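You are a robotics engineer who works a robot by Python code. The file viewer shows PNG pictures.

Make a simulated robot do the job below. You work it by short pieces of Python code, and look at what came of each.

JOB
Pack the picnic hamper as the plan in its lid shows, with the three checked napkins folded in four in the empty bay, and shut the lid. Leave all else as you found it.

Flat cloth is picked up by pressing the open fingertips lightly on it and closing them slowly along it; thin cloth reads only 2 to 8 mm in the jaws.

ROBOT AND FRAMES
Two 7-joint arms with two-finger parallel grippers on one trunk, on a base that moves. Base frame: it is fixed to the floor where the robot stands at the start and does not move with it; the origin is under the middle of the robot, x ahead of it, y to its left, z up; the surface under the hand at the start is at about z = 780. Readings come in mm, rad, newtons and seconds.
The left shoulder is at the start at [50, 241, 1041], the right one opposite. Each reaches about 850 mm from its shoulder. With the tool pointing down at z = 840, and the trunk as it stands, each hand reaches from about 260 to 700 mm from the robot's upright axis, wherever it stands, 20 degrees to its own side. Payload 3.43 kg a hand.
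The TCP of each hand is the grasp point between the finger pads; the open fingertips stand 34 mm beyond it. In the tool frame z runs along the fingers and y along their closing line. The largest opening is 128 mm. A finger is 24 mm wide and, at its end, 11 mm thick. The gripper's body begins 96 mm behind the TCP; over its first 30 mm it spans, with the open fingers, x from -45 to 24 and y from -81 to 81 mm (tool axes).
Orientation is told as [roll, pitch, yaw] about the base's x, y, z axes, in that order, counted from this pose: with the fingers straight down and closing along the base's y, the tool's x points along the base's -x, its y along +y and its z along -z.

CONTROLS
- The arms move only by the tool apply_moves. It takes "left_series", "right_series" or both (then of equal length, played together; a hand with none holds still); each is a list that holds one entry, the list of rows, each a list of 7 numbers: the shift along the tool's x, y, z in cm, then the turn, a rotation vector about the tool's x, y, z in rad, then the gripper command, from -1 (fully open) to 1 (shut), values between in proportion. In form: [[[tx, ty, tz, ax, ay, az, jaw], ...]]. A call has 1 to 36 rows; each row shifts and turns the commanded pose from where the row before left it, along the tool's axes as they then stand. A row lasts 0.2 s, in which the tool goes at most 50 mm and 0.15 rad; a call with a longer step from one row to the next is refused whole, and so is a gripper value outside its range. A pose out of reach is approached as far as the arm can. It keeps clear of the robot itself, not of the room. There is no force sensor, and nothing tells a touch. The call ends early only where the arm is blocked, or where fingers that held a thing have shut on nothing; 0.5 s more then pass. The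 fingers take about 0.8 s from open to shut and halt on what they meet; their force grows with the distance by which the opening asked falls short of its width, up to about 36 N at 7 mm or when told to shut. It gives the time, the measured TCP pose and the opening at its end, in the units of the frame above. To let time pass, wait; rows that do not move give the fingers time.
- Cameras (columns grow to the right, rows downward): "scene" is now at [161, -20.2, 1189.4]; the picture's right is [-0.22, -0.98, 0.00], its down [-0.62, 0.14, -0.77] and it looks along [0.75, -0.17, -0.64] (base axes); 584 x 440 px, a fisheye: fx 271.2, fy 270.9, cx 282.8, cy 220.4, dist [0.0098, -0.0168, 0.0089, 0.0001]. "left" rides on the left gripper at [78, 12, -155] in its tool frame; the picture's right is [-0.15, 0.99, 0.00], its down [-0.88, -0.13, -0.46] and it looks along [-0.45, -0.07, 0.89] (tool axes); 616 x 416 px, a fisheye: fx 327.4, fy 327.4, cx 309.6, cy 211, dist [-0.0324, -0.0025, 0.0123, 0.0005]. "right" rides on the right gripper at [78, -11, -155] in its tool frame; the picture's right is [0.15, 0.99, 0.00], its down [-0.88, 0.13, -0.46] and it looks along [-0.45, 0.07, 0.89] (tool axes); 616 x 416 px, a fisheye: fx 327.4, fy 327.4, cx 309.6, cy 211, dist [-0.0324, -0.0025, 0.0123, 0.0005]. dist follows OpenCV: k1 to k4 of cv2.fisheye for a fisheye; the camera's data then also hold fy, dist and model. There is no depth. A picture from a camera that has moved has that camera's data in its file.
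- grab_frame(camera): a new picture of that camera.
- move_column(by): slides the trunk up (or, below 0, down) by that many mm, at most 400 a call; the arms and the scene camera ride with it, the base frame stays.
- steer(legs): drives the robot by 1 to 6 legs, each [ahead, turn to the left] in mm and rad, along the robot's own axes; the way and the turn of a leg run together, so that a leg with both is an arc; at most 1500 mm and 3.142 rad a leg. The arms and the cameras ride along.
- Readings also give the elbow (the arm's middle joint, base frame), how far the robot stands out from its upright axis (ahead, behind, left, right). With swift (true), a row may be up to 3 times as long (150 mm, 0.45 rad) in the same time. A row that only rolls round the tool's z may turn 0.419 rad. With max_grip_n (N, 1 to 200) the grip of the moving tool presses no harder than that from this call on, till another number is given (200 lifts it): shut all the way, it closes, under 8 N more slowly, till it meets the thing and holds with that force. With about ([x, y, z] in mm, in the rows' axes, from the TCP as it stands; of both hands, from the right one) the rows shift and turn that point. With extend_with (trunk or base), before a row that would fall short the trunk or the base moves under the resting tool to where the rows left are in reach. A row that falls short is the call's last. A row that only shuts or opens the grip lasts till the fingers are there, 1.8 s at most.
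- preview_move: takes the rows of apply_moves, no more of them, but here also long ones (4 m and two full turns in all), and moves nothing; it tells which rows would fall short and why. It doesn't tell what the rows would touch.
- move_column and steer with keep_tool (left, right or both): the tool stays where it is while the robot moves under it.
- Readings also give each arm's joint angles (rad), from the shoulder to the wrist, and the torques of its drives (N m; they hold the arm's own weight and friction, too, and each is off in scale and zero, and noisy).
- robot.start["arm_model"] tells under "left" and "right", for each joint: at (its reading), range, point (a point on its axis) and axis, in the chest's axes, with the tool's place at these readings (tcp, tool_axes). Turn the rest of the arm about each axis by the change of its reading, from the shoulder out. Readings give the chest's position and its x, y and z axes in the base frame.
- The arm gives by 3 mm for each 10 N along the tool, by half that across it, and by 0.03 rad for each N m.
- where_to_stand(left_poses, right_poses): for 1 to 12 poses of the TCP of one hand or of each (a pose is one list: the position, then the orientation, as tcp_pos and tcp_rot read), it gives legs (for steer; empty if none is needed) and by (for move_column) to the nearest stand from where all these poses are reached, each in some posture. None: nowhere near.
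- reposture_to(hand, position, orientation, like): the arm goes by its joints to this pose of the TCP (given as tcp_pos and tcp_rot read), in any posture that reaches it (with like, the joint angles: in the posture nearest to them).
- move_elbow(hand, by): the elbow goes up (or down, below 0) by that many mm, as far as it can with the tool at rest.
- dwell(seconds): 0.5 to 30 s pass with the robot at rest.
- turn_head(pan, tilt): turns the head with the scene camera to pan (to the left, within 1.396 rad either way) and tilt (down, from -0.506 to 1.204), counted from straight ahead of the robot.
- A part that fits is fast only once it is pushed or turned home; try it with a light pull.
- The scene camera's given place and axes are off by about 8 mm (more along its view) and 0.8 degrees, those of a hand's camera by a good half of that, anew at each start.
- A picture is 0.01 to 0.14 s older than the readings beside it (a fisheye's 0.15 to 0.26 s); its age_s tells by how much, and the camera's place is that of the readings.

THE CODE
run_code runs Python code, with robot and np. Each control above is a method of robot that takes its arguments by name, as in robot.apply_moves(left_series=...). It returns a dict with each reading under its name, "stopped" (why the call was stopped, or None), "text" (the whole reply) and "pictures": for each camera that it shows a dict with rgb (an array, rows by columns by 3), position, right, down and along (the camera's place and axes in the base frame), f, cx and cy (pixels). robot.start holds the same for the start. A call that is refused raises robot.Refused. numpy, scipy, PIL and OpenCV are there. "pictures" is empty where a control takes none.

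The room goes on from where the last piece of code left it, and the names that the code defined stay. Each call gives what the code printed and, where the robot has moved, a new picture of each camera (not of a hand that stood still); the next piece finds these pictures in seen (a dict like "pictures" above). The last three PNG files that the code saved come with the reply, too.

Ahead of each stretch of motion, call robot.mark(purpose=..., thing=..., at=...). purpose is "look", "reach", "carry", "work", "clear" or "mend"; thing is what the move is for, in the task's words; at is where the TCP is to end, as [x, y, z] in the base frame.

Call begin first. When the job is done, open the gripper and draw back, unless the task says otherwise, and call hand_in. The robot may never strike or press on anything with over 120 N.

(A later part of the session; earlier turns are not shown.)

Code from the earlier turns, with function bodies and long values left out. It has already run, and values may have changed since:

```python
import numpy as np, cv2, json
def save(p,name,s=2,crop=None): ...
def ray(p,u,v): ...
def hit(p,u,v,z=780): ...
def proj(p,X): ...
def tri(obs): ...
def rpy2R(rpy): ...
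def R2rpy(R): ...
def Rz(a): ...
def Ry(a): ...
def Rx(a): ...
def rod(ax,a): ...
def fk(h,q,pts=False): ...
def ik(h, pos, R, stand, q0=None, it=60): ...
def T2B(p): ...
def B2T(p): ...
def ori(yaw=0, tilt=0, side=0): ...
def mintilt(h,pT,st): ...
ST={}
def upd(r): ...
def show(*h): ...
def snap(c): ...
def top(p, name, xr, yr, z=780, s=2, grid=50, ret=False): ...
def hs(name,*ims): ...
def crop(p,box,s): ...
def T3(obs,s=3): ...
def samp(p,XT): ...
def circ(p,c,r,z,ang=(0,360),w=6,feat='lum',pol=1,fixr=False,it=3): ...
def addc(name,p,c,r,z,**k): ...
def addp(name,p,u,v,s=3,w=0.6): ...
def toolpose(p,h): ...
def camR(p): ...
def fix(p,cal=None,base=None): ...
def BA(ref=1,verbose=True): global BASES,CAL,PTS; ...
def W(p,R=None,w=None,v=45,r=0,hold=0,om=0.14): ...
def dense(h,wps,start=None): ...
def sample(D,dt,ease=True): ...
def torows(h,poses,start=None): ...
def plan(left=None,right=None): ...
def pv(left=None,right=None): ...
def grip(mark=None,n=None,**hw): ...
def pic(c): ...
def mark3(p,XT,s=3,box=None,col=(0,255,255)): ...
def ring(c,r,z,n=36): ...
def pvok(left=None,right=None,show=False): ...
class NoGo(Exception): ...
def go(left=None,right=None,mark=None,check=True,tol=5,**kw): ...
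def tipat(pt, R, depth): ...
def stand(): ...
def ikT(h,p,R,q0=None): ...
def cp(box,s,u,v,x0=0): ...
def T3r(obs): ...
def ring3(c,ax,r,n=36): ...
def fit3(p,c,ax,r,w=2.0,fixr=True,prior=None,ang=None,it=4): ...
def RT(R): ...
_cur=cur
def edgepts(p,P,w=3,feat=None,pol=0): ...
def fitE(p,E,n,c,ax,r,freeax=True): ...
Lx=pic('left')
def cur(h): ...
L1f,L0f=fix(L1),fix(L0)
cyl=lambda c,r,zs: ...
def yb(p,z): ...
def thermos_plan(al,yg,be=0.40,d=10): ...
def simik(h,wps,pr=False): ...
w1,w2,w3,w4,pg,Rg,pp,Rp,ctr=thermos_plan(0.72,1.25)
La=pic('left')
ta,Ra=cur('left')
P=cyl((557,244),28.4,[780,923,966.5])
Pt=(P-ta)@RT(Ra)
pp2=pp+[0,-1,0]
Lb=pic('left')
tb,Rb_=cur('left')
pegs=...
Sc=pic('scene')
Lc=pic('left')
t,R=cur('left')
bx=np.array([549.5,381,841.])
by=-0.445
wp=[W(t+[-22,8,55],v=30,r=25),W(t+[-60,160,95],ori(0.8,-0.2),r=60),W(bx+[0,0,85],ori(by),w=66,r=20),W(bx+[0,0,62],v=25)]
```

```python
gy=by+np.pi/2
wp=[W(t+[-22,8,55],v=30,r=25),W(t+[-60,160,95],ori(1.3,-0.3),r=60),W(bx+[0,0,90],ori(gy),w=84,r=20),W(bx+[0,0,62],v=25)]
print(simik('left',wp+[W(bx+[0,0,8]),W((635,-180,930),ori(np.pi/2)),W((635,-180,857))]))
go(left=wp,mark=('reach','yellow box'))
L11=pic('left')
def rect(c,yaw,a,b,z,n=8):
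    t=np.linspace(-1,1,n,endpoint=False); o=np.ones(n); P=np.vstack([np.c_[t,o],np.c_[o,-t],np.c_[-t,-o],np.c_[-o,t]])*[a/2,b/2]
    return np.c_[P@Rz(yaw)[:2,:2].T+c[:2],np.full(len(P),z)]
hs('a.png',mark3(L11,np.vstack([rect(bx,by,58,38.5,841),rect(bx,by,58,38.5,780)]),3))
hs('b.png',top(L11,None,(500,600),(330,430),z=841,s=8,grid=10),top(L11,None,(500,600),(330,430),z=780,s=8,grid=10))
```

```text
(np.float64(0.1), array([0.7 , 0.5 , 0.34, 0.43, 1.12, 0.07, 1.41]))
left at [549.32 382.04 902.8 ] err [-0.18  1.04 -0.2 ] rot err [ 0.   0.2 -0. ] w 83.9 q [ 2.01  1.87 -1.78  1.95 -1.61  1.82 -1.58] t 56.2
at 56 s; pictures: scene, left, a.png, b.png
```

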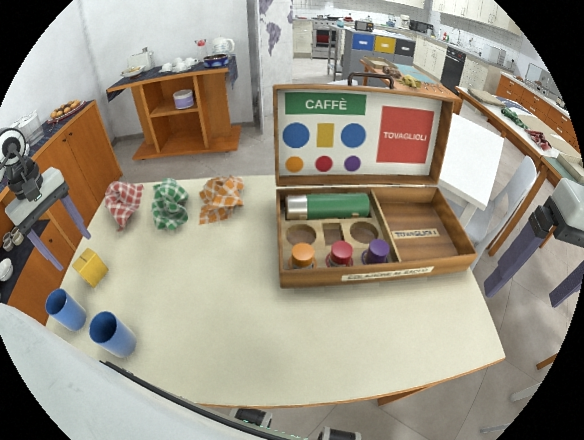

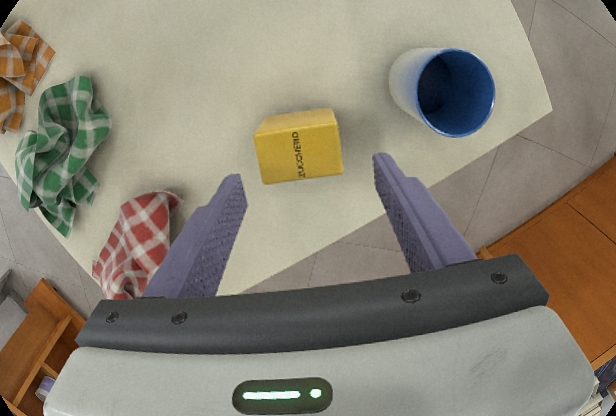

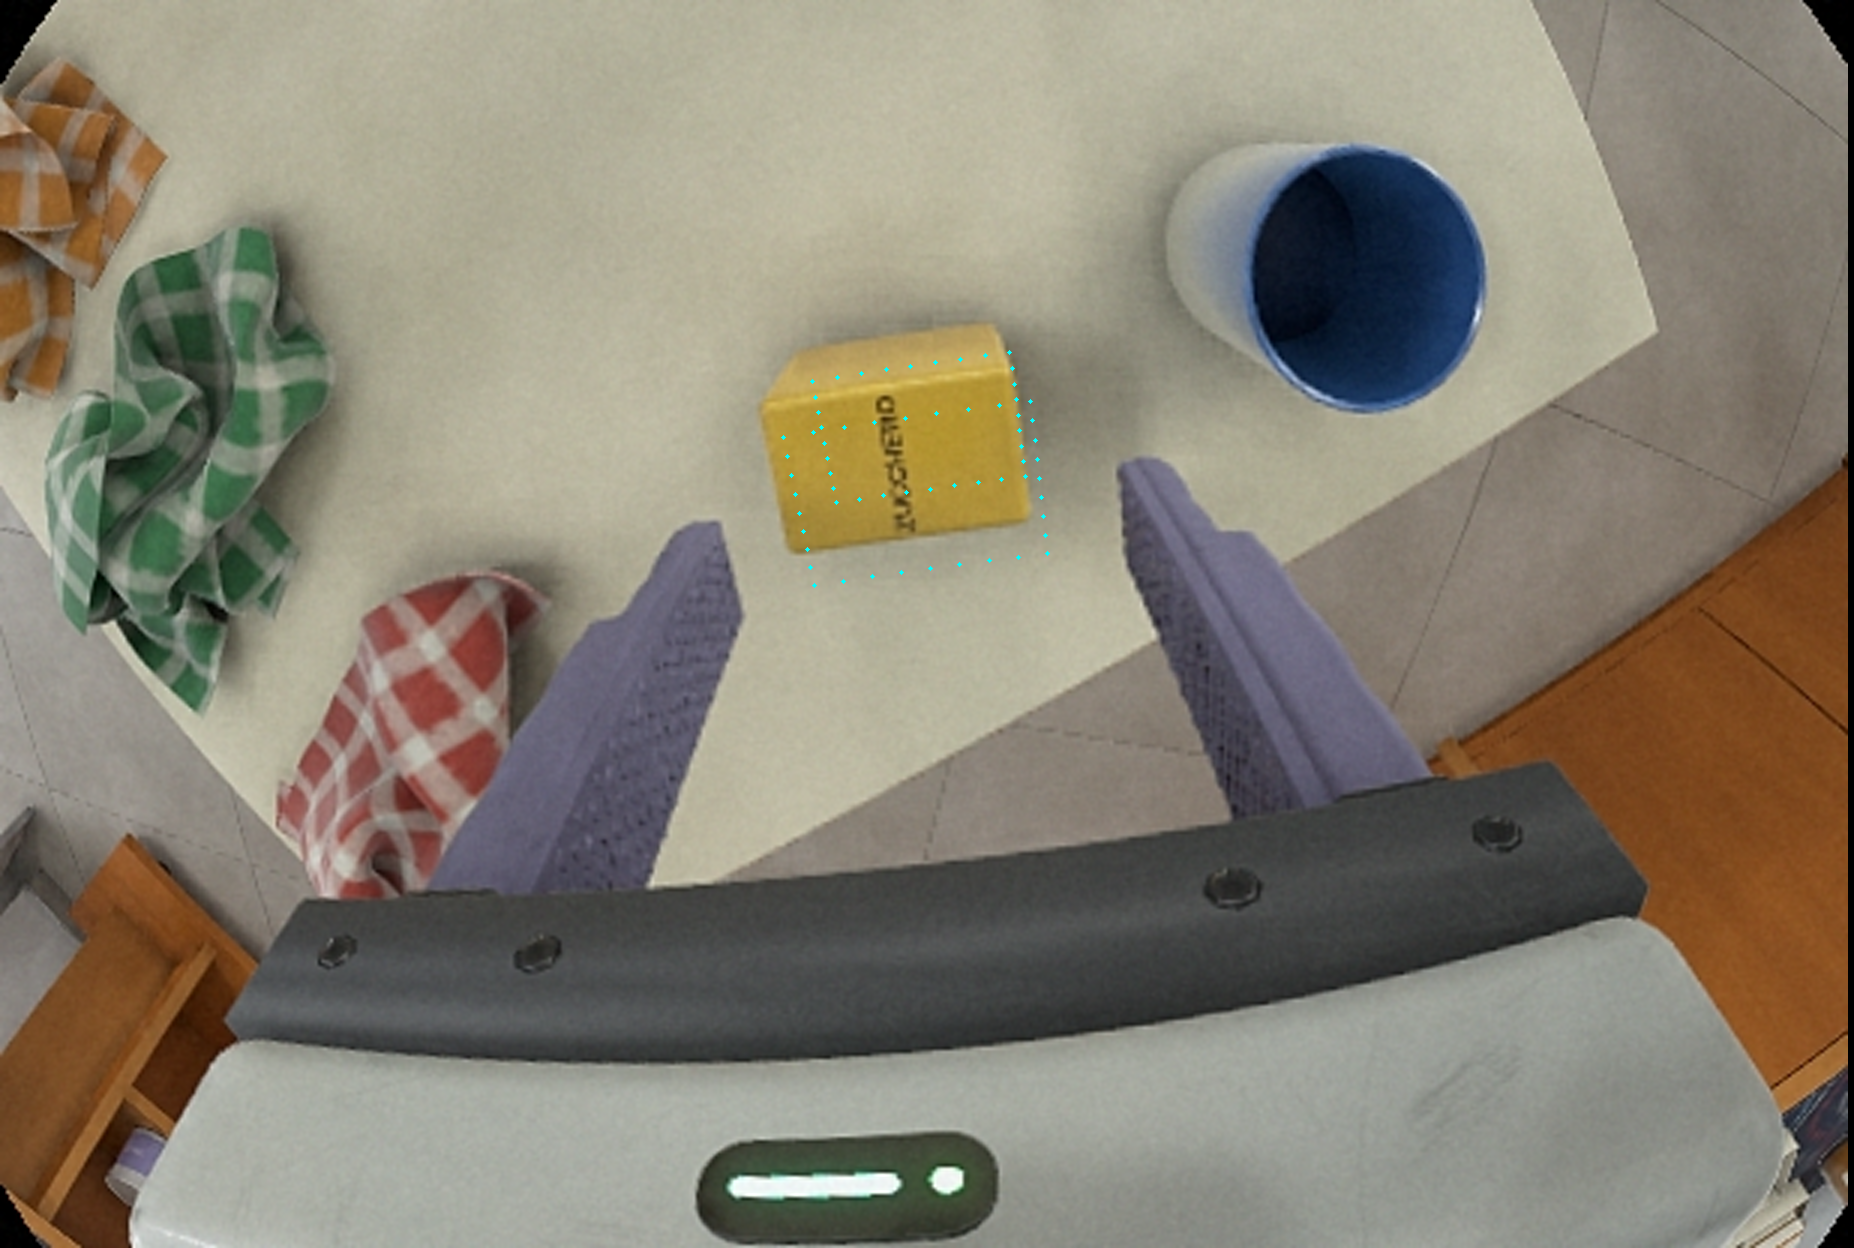

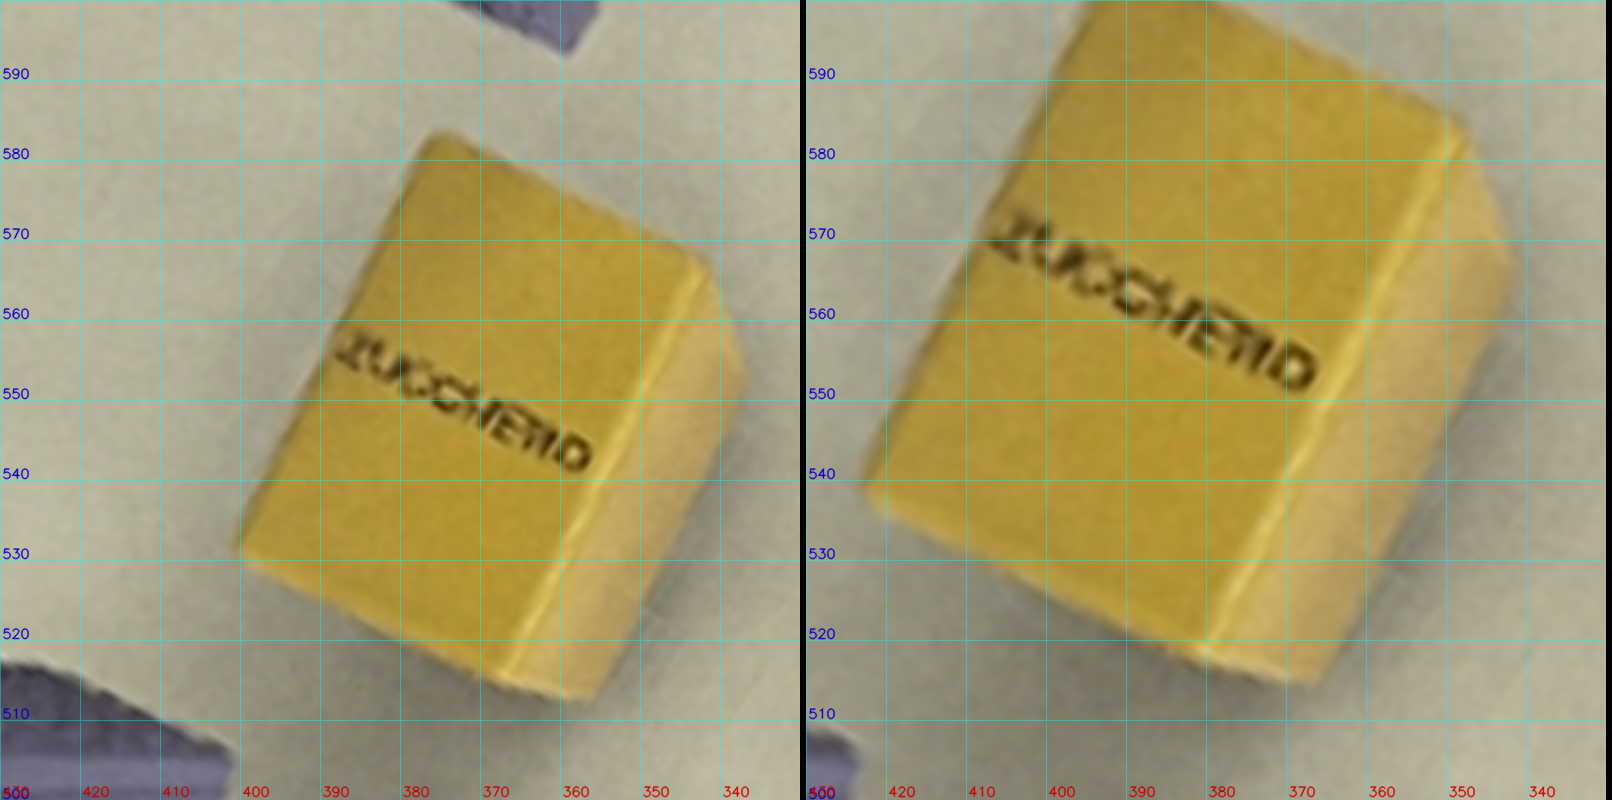

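```python
bx=np.array([549.2,371,841.])
print('cup2',circ(L11,(431.5,390),30.5,857,w=3,feat='col'))
go(left=[W(bx+[0,0,40],w=78,r=10,v=30),W(bx+[0,0,9],w=74,v=25)],mark=('reach','yellow box'))
grip(left=0,n=10)
Lg=pic('left'); tg,Rg=cur('left')
pp=np.array([634.7,-179.9,858.])
go(left=[W(bx+[0,0,105],r=50),W(pp+[0,0,88],ori(np.pi/2),r=25),W(pp+[0,0,34],v=25)],mark=('carry','yellow box'))
L12=pic('left'); t,R=cur('left')
hs('a.png',top(Lg,None,(500,600),(320,420),z=841,s=7,grid=10),top(L12,None,(585,685),(-230,-130),z=t[2]-9,s=7,grid=10))
hs('b.png',mark3(L12,np.vstack([rect(t,0,58.9,38.3,t[2]-9),rect(t,0,58.9,38.3,t[2]-70),rect(pp,0,62,43,807.4),ring(PTS['c2'],32.6,807.4)]),5,(180,40,500,290)))
print(circ(L12,PTS['c2'][:2],32.6,807.4,w=2.5))
```

```text
cup2 (array([432.44, 388.92]), np.float64(30.023896976857134), 0.7666666666666667)
left at [550.15 370.37 849.8 ] err [ 0.95 -0.63 -0.2 ] rot err [0.1 0.1 0.1] w 74.1 q [ 1.93  1.87 -1.9   1.98 -1.66  1.63 -1.54] t 57.4
left grip 59.7 [550.24 370.35 849.8 ] None
left at [ 631.97 -180.52  892.3 ] err [-2.73 -0.62  0.3 ] rot err [ 0.  -0.2 -0.2] w 59.7 q [ 1.73  0.15 -1.76  1.13 -1.36  1.49 -0.28] t 63.0
(array([ 633.23, -248.1 ]), np.float64(32.88365242365513), 0.9666666666666667)
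at 63 s; pictures: scene, left, a.png, b.png
```

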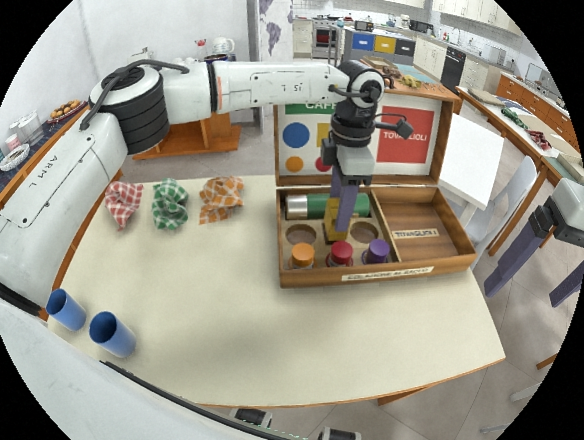

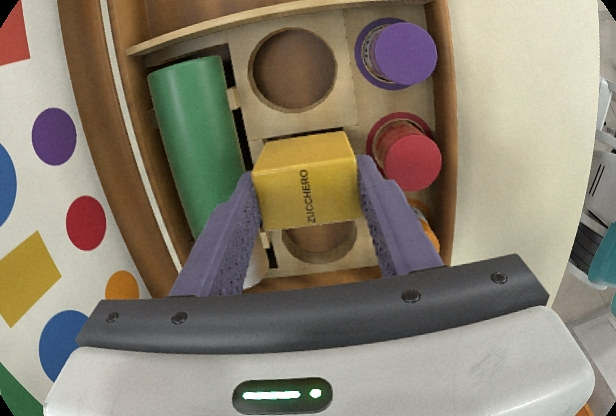

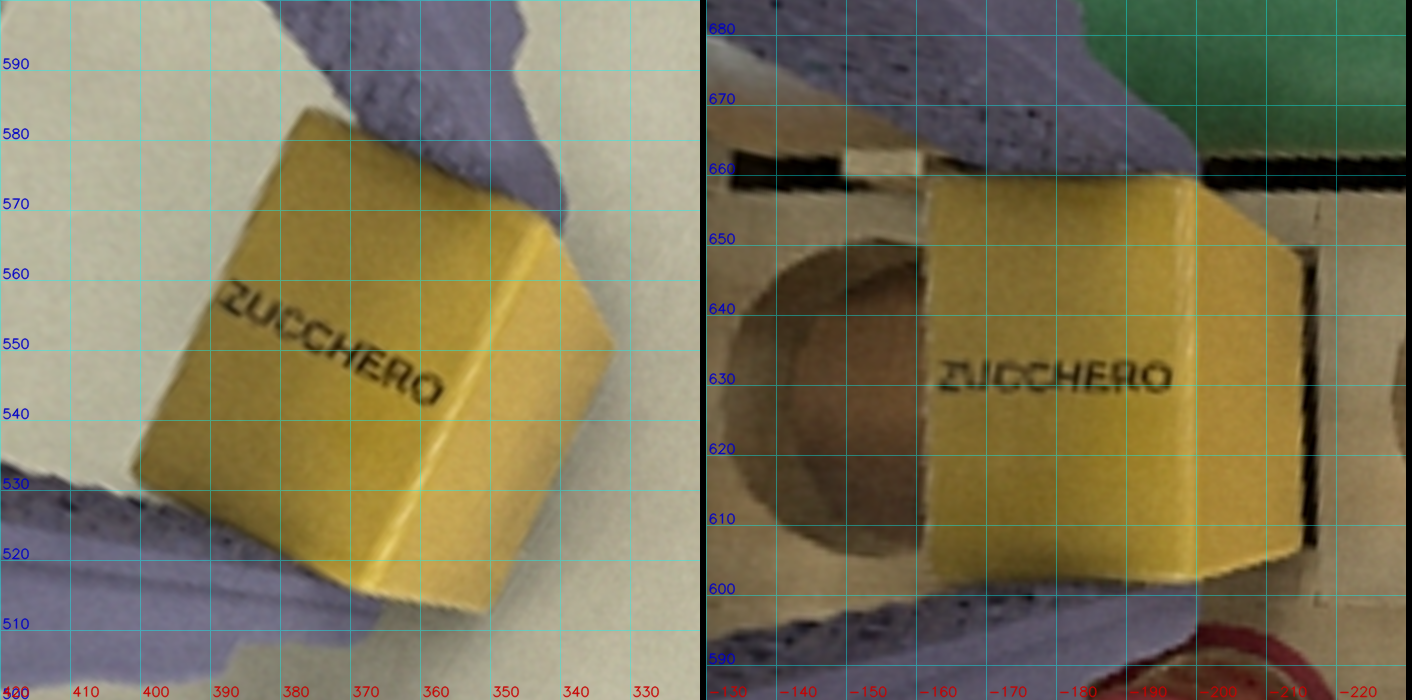

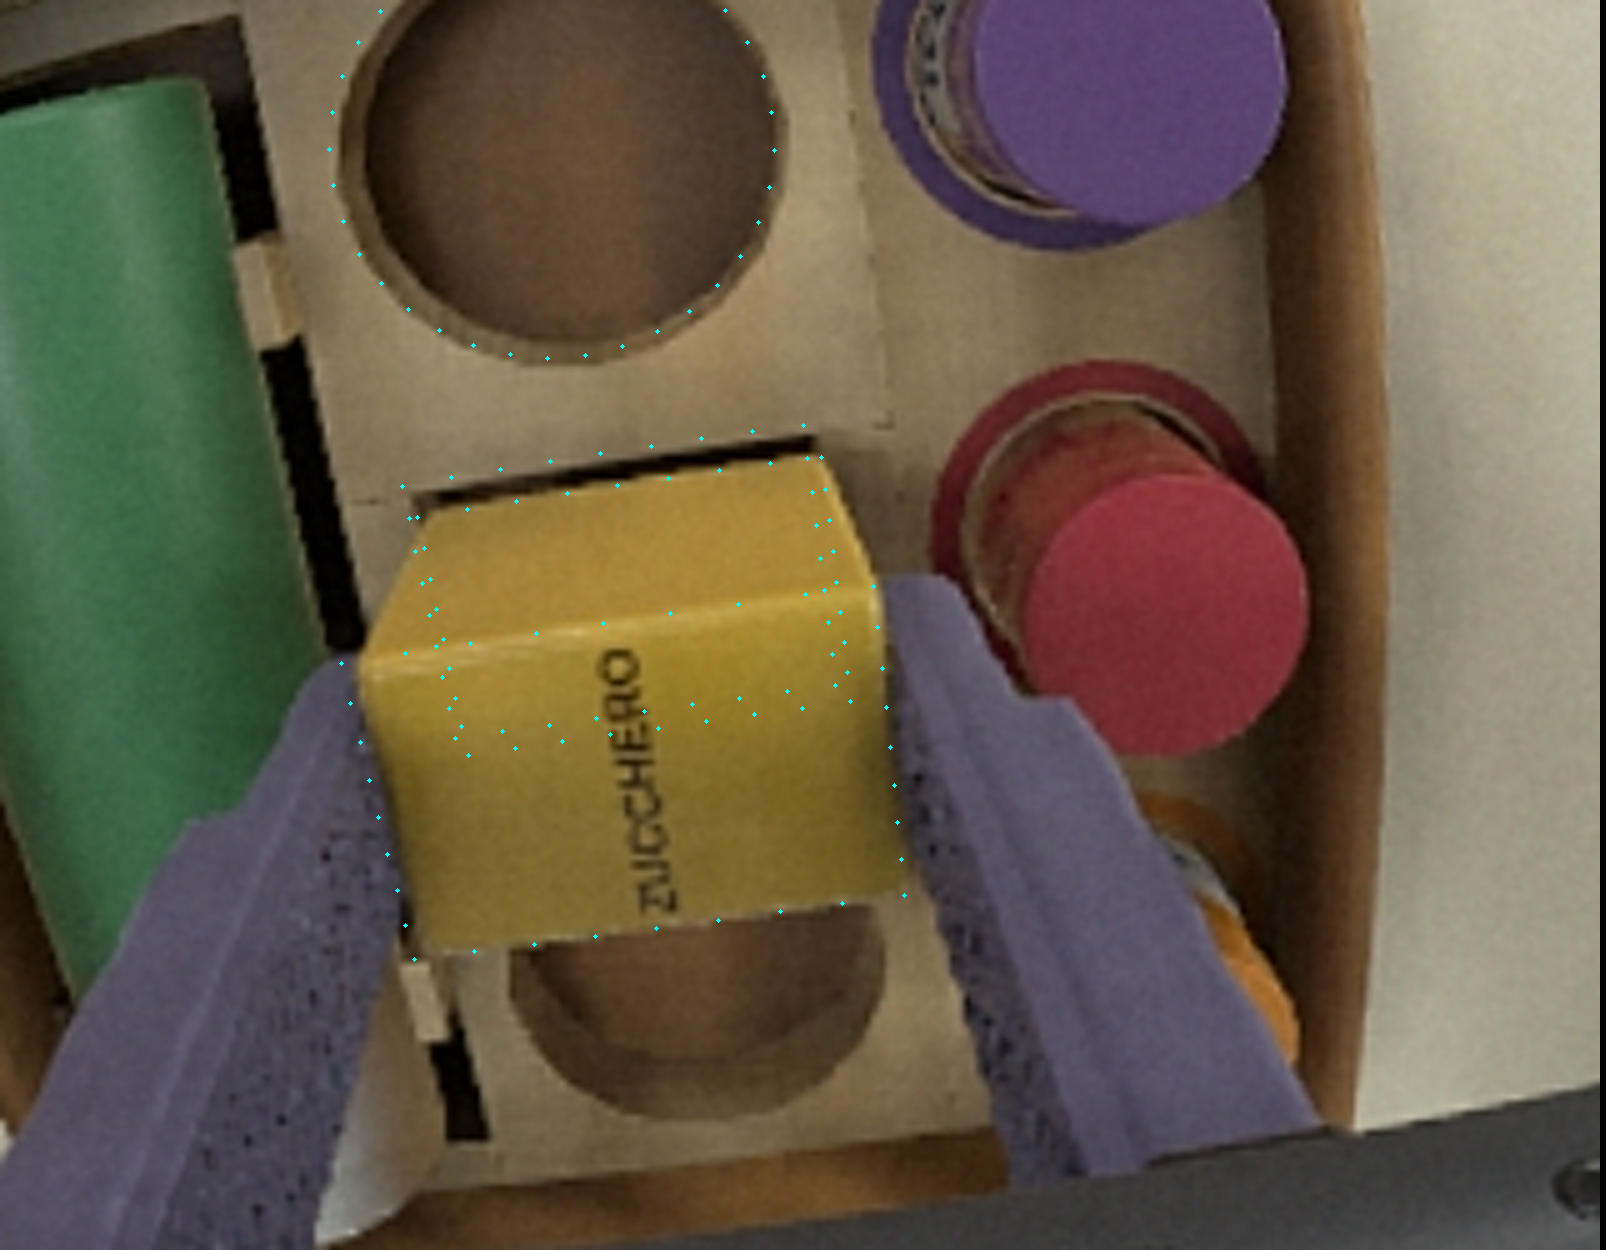

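```python
t,R=cur('left'); p1=np.array([t[0]+2.5,t[1]+1.9,0])
go(left=[W(p1+[0,0,884],v=6,hold=2),W(p1+[0,0,872],v=6)],mark=('carry','yellow box'),tol=2.5)
go(left=[W(p1+[0,0,858.5],v=8)],mark=('carry','yellow box'),tol=3)
Lx=pic('left')
grip(left=67,mark=('clear','yellow box'))
c2=np.array([432.2,389.2,857.])
for yaw in (0.6,0.9):
    print(ikT('left',c2+[0,0,10],ori(yaw)),ikT('left',(396,247,867),ori(yaw,-0.3)))
hs('a.png',crop(Lx,(180,40,500,290),4))
```

```text
left at [ 634.61 -177.86  872.2 ] err [0.14 0.75 0.2 ] rot err [-0. -0.  0.] w 59.7 q [ 1.7   0.16 -1.78  1.13 -1.38  1.46 -0.28] t 64.5
left at [ 634.7 -179.   862.5] err [ 0.23 -0.39  4.  ] rot err [-0.1 -0.  -0.1] w 59.7 q [ 1.68  0.15 -1.78  1.12 -1.39  1.44 -0.28] t 65.2
time: 65.2
left_tcp_pos: [657.0, -56.9, 862.5]
left_tcp_rot: [-0.004, 0.002, 1.754]
left_grip_width: 59.7
left_joint angles: [1.681, 0.152, -1.78, 1.122, -1.389, 1.443, -0.283]
left_joint torques: [12.24, -0.19, 3.9, -1.41, 0.11, -0.36, -0.01]
left_elbow: [505.0, 200.9, 1132.0]
right_tcp_pos: [417.6, -323.2, 1009.9]
right_tcp_rot: [0.0, -0.002, -0.155]
right_grip_width: 127.9
right_joint angles: [2.234, 1.077, -1.829, 2.107, -1.14, 1.7, -2.126]
right_joint torques: [9.13, -3.94, 4.93, -1.59, -0.
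Traceback (most recent call last):
  File "code34", line 4, in <module>
    go(left=[W(p1+[0,0,858.5],v=8)],mark=('carry','yellow box'),tol=3)
    ~~^^^^^^^^^^^^^^^^^^^^^^^^^^^^^^^^^^^^^^^^^^^^^^^^^^^^^^^^^^^^^^^^
  File "code14", line 17, in go
    if w and (np.linalg.norm(cur(h)[0]-GOAL[h][0])>tol or r['stopped']): print(r['text'][:500]); raise NoGo('off goal')
                                                                                                 ^^^^^^^^^^^^^^^^^^^^^^
NoGo: off goal
at 65 s; pictures: scene, left
```

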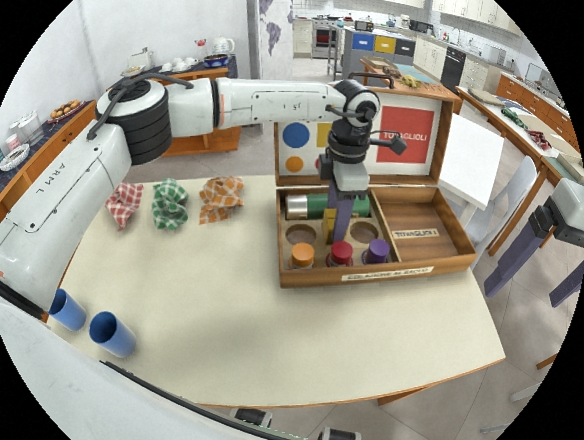

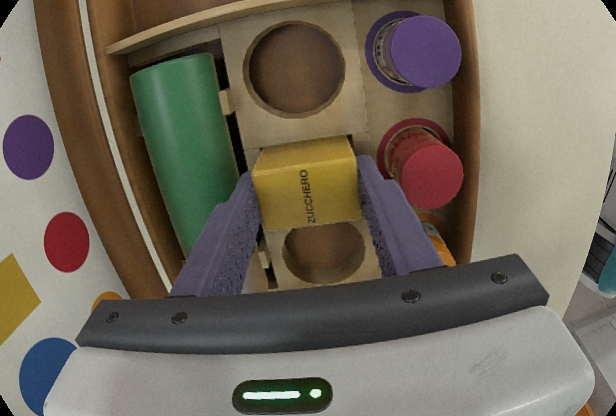

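```python
Lx=pic('left'); Sx=pic('scene'); show('left'); print(ST['left_joint torques'], L12['st']['left_joint torques'])
t,R=_cur('left')
hs('a.png',mark3(Lx,np.vstack([rect(t,0,58.9,38.3,t[2]-9),rect((633.4,-178.4),0,62,43,807.4)]),8,(220,100,420,260)))
hs('b.png',crop(Sx,(280,180,400,280),10))
hs('c.png',crop(L12,(230,110,390,240),5),crop(Lx,(230,110,390,240),5))
```

```text
left T [ 634.7 -179.   862.5] z [ 0. -0. -1.] y [-1.    0.01 -0.  ] w 59.7 q [1.681, 0.152, -1.78, 1.122, -1.389, 1.443, -0.283] elb [ 533.7   102.71 1132.  ]
stop None t 65.2 robot [108.3, -9.5, -0.157] chest [108.9, -8.7, 1101.9]
[12.24, -0.19, 3.9, -1.41, 0.11, -0.36, -0.01] [16.25, 0.63, 5.45, -1.83, 0.14, 0.07, -0.04]
at 65 s; pictures: a.png, b.png, c.png
```

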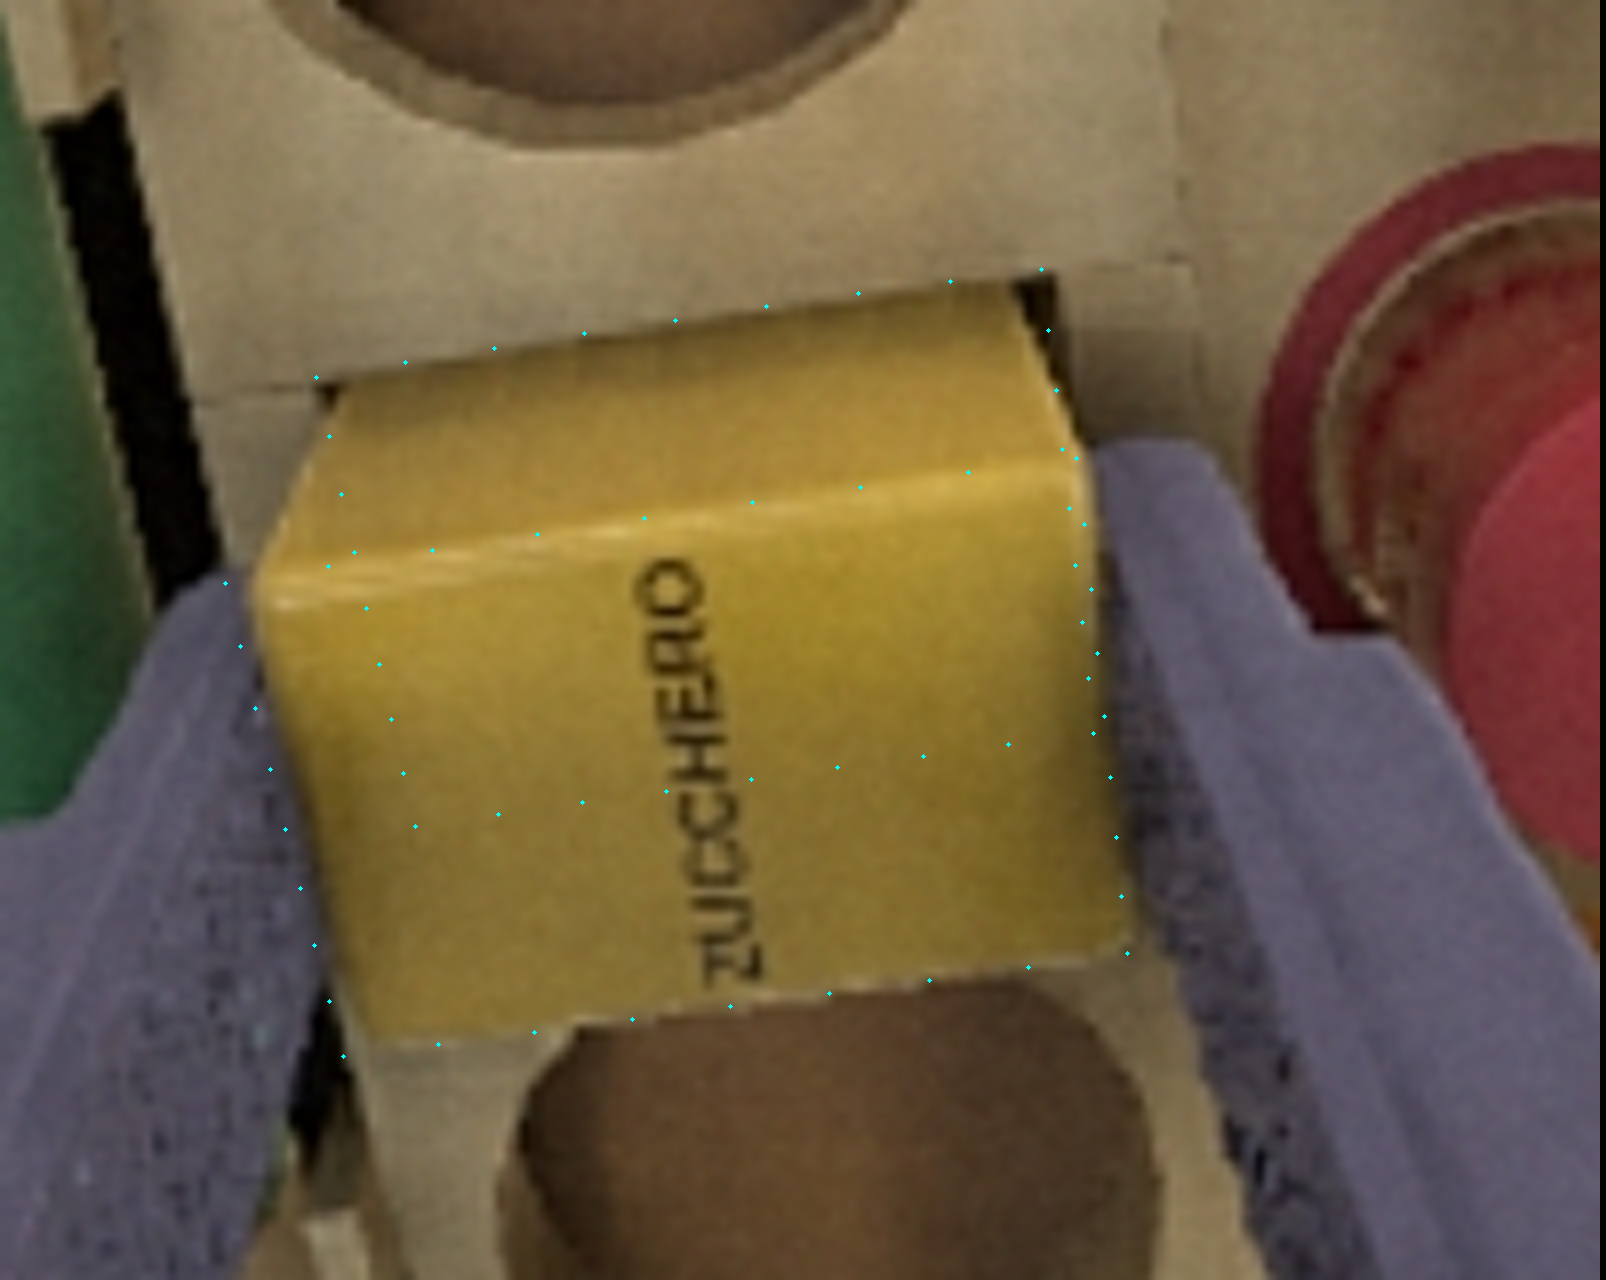

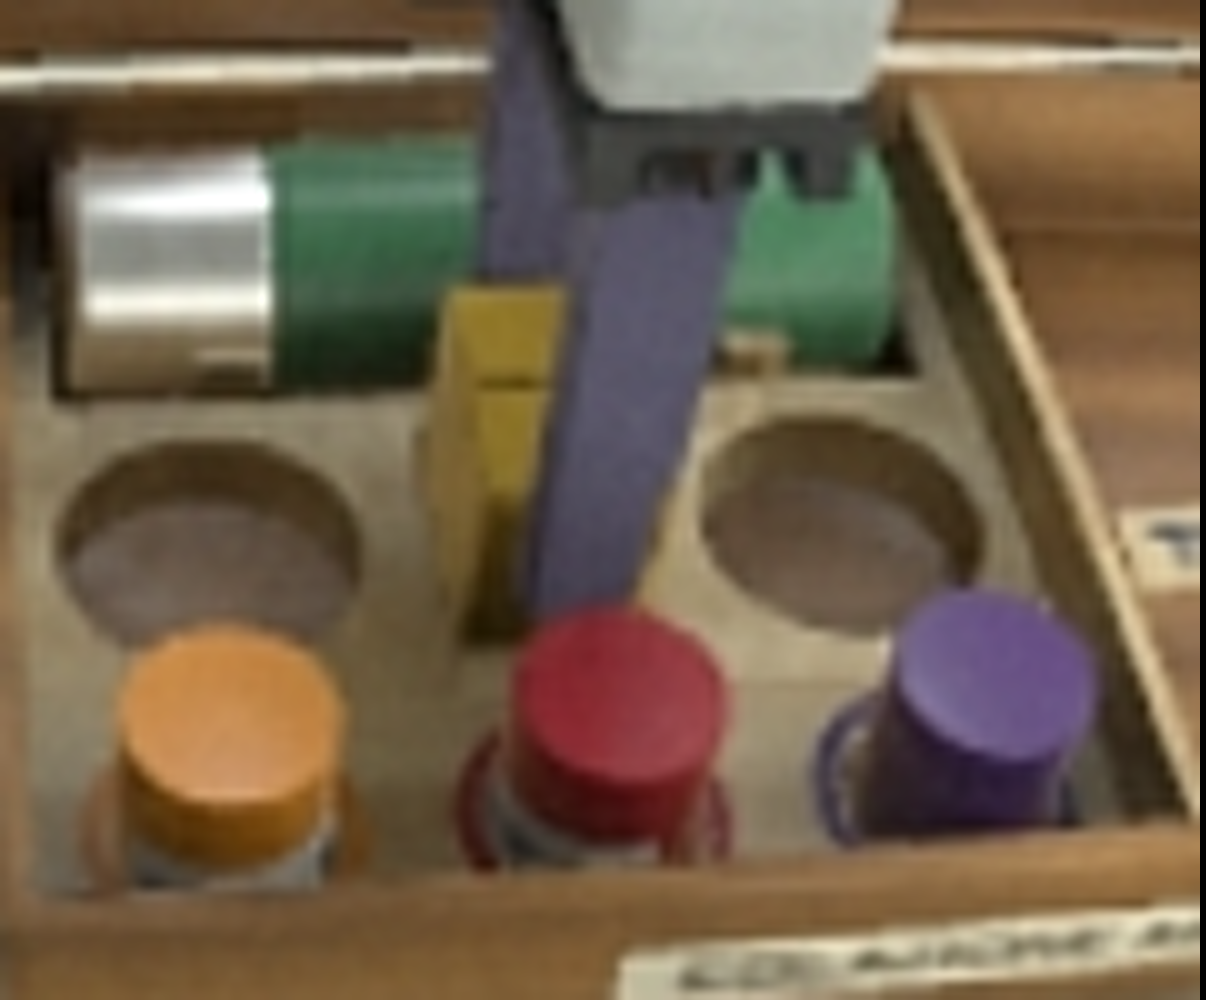

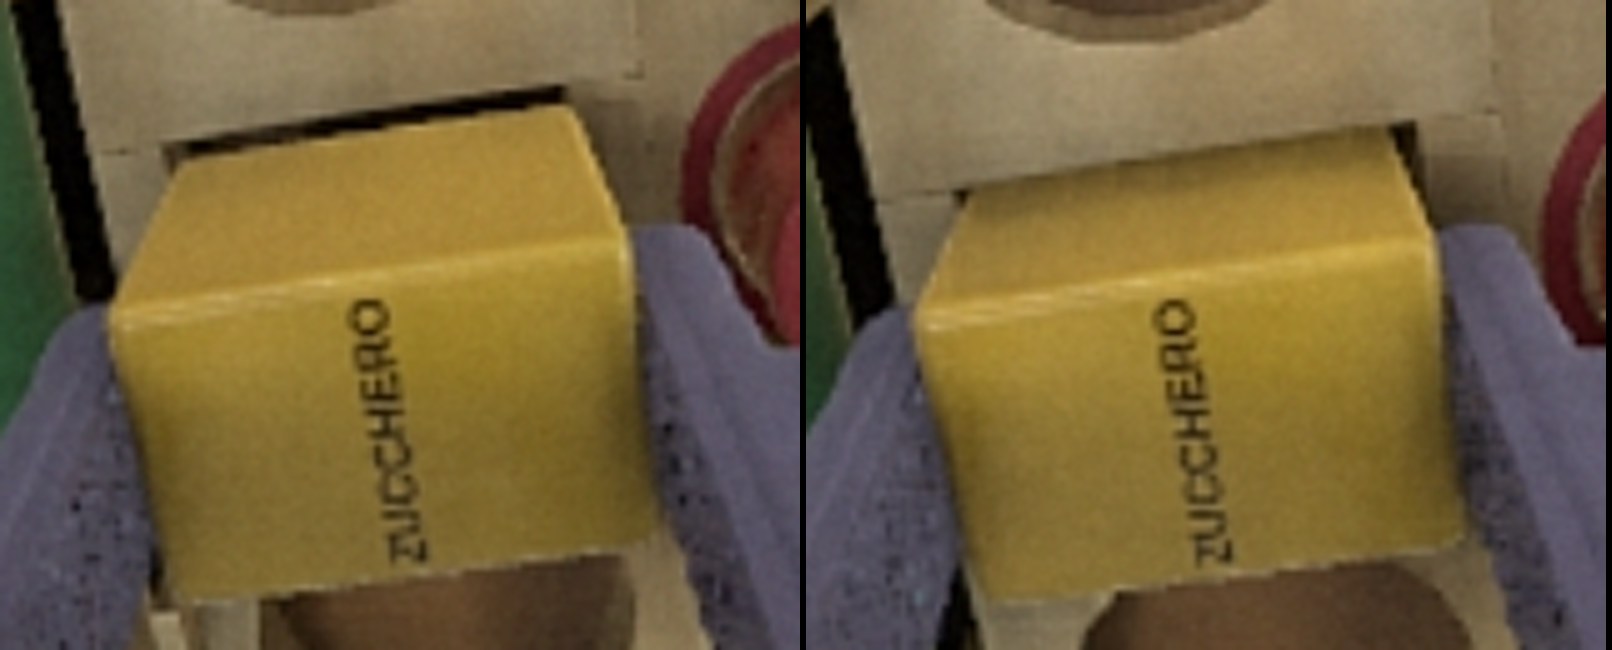

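```python
grip(left=67,mark=('clear','yellow box'))
Ly=pic('left'); t,R=_cur('left')
hs('a.png',top(Lx,None,(585,685),(-230,-130),z=853,s=6,grid=10),top(Ly,None,(585,685),(-230,-130),z=853,s=6,grid=10))
c2=np.array([432.2,389.2,857.])
for yaw in (0.3,0.6,0.9):
    print(ikT('left',c2+[0,0,10],ori(yaw)),ikT('left',(396,247,867),ori(yaw,-0.3)))
wp=[W(t+[0,0,75],v=35,r=30),W((500,300,940),ori(0.8),w=84,r=60),W(c2+[0,0,75],ori(0.6),r=15),W(c2+[0,0,58],v=25)]
go(left=wp,mark=('reach','blue cup'))
L13=pic('left'); c,r_,q=circ(L13,c2[:2],30.5,857,w=3,feat='col'); print(c,r_,q)
print(circ(L13,(396,247),30.5,857,w=3,feat='col'))
hs('b.png',mark3(L13,cyl(c2,30.5,[857,780]),3))
```

```text
left grip 66.7 [ 634.45 -179.26  859.3 ] None
(array([ 1.88,  2.28, -1.7 ,  2.29, -1.65,  1.78, -2.48]), np.float64(0.0), np.float64(0.0)) (array([ 1.76,  1.9 , -1.76,  2.45, -1.34,  1.71, -1.92]), np.float64(0.0), np.float64(0.0))
(array([ 1.89,  2.29, -1.71,  2.29, -1.66,  1.79, -2.18]), np.float64(0.0), np.float64(0.0)) (array([ 1.77,  1.99, -1.76,  2.45, -1.33,  1.67, -1.7 ]), np.float64(0.0), np.float64(0.0))
(array([ 1.9 ,  2.29, -1.71,  2.29, -1.66,  1.8 , -1.88]), np.float64(0.0), np.float64(0.0)) (array([ 1.79,  2.09, -1.76,  2.47, -1.34,  1.63, -1.48]), np.float64(0.0), np.float64(0.0))
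left at [432.   388.23 914.9 ] err [-0.2  -0.97 -0.1 ] rot err [0.2 0.  0. ] w 83.9 q [ 1.6   2.25 -1.38  2.28 -1.44  1.74 -2.16] t 70.5
[434.13 389.05] 30.34838688041627 0.8
(array([397.96, 246.99]), np.float64(30.022269527185617), 0.8333333333333334)
at 71 s; pictures: scene, left, a.png, b.png
```

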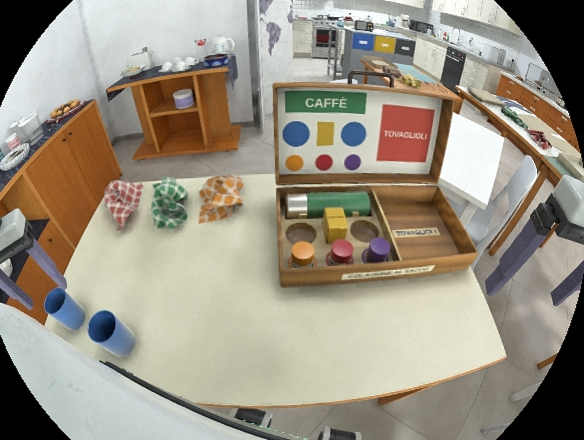

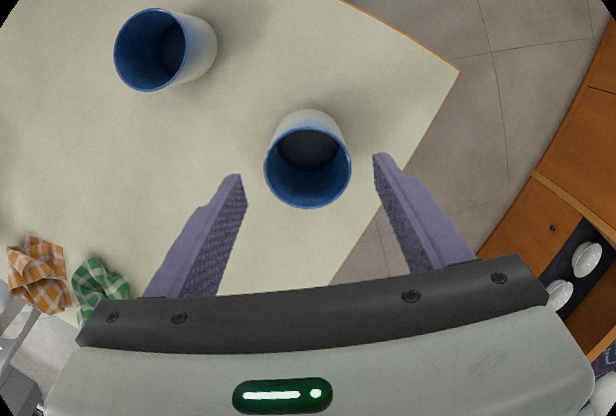

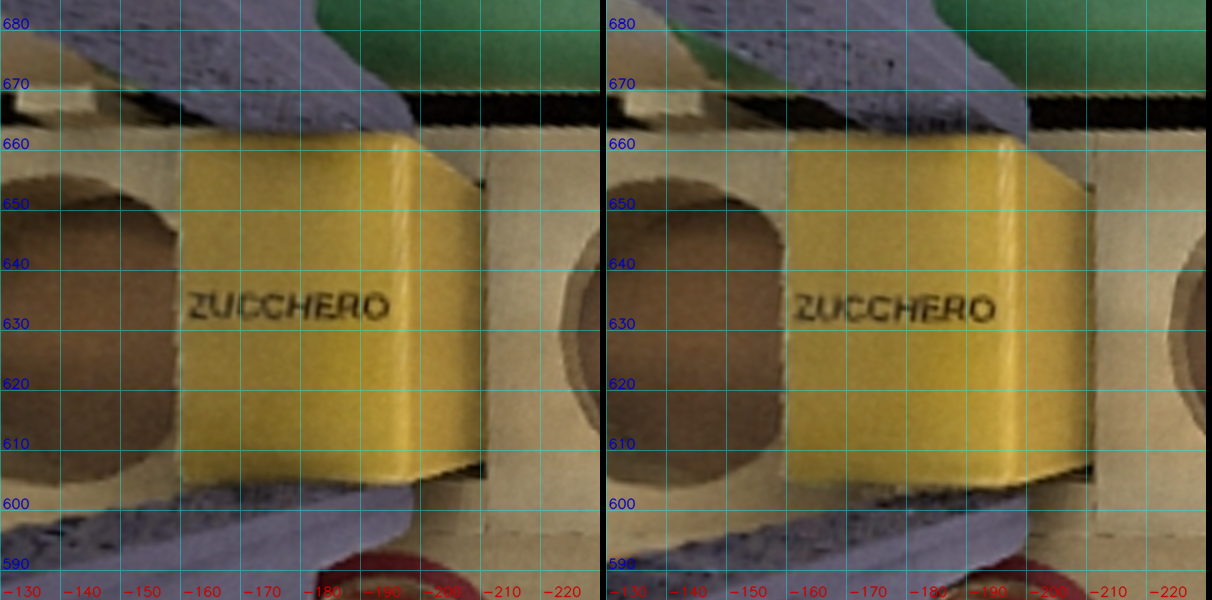

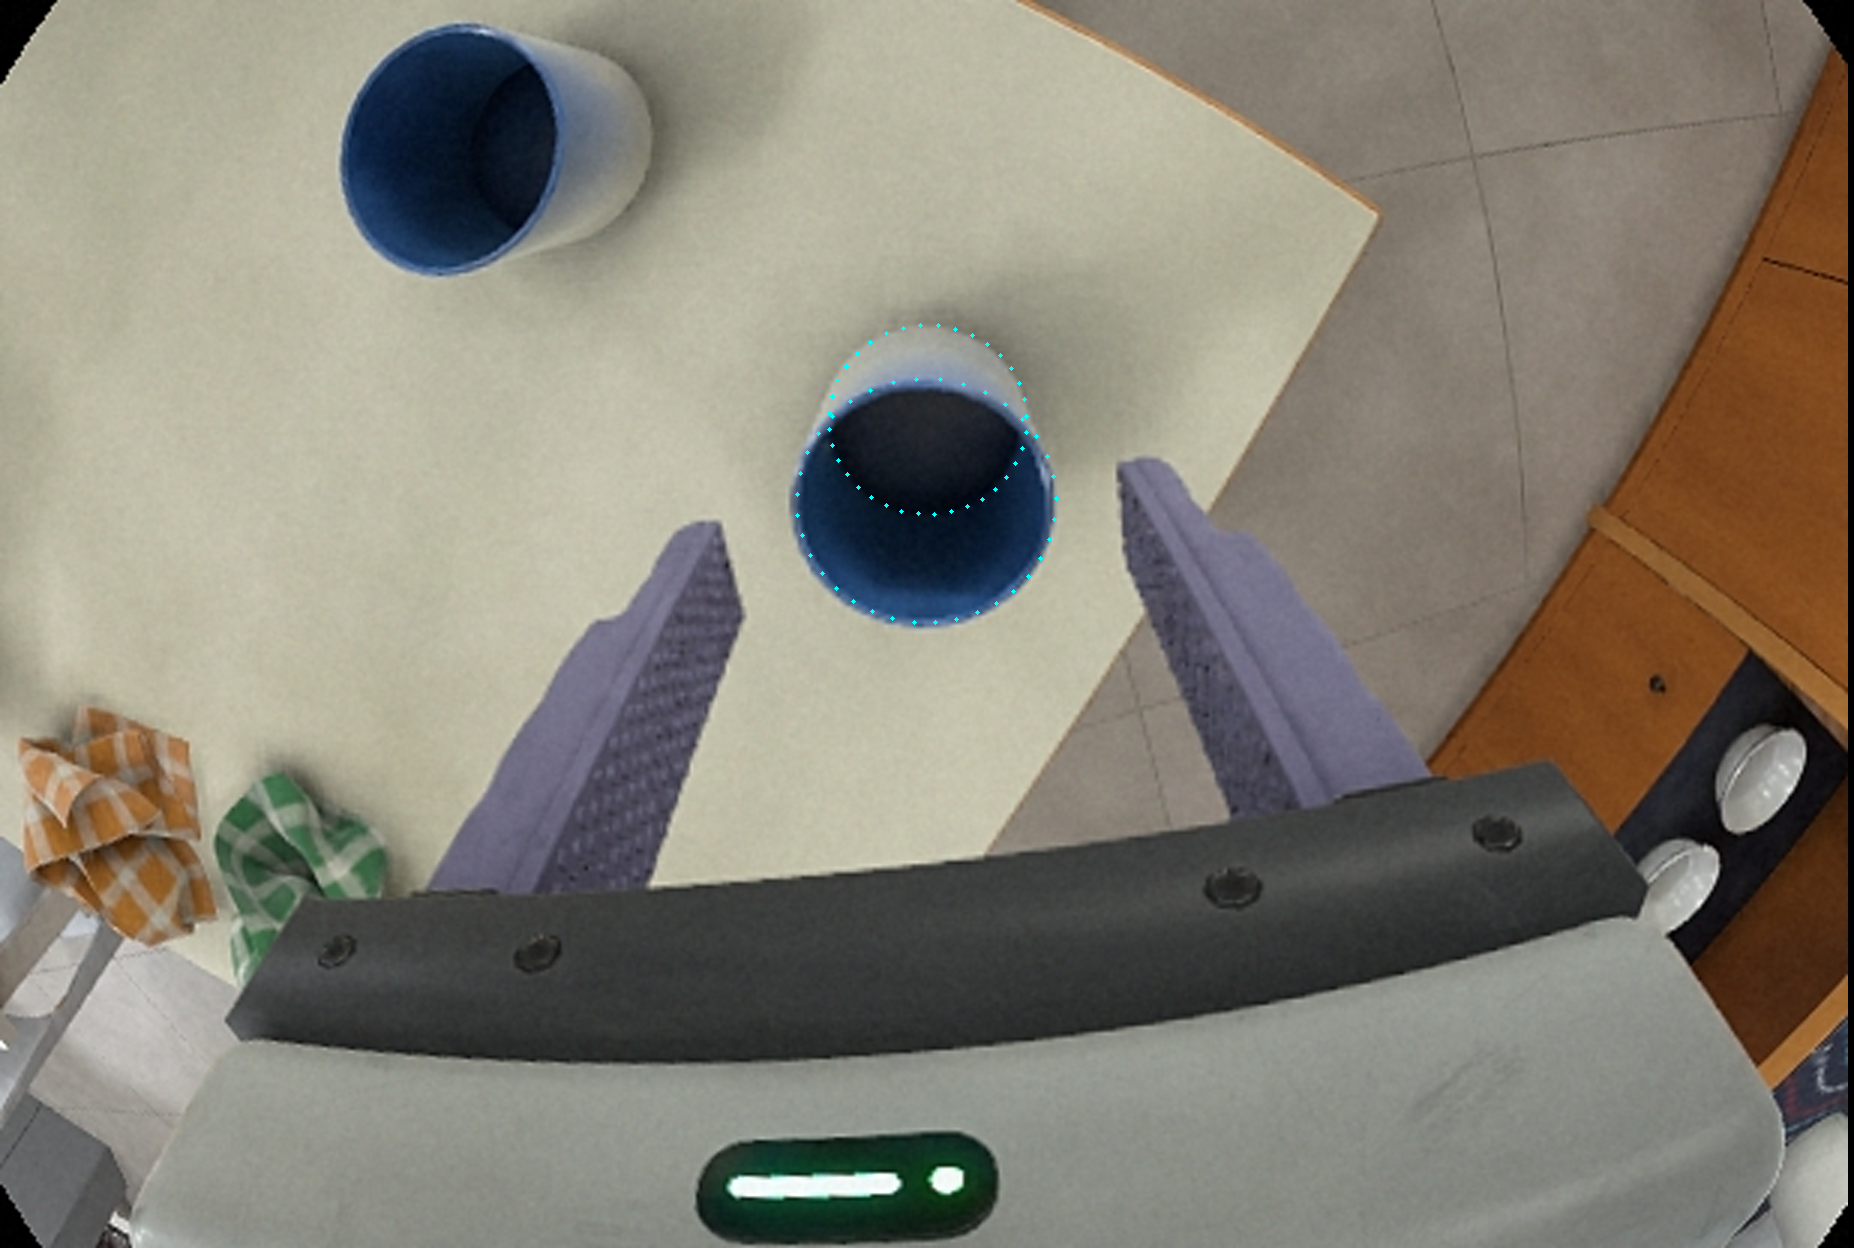

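```python
cc=np.array([433.2,389.1,858.])
go(left=[W(cc+[0,0,10],w=74,v=25)],mark=('reach','blue cup'))
grip(left=0,n=8)
pp=np.array([634.4,-249.3,876.])
go(left=[W(cc+[10,0,115],r=50),W((560,60,975),ori(0.3),r=100),W(pp+[0,0,85],ori(0.15),r=25),W(pp+[0,0,33],v=25)],mark=('carry','blue cup'))
L14=pic('left'); t,R=cur('left')
c,r_,q=circ(L14,t[:2],30.5,t[2]-10,w=3,feat='col'); print('rim',c,r_,q)
print('hole',circ(L14,PTS['c2'][:2],32.6,807.4,w=2.5,ang=(130,230),fixr=True),circ(L14,PTS['c1'][:2],32.6,807.4,w=2.5,ang=(60,240),fixr=True))
hs('a.png',mark3(L14,np.vstack([cyl(t,30.5,[t[2]-10,t[2]-88]),ring(PTS['c2'],32.6,807.4),rect((634.4,-179.6),0,58.9,38.3,849)]),5,(180,40,500,290)))
```

```text
left at [432.87 389.59 868.  ] err [-0.33  0.49  0.  ] rot err [-0.2  0.2  0. ] w 74.9 q [ 1.6   2.27 -1.57  2.29 -1.57  1.6  -2.17] t 71.7
left grip 61.2 [432.77 389.61 868.  ] None
left at [ 635.7  -249.03  909.9 ] err [1.3  0.27 0.9 ] rot err [ 0.3 -0.   0. ] w 61.2 q [ 1.63 -0.15 -1.51  0.66 -1.58  1.65 -1.83] t 77.8
rim [ 634.77 -249.21] 29.115242120415868 0.8777777777777778
hole (array([ 633.46, -248.56]), 32.6, 1.0) (array([ 633.21, -108.11]), 32.6, 0.9888888888888889)
at 78 s; pictures: scene, left, a.png
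```

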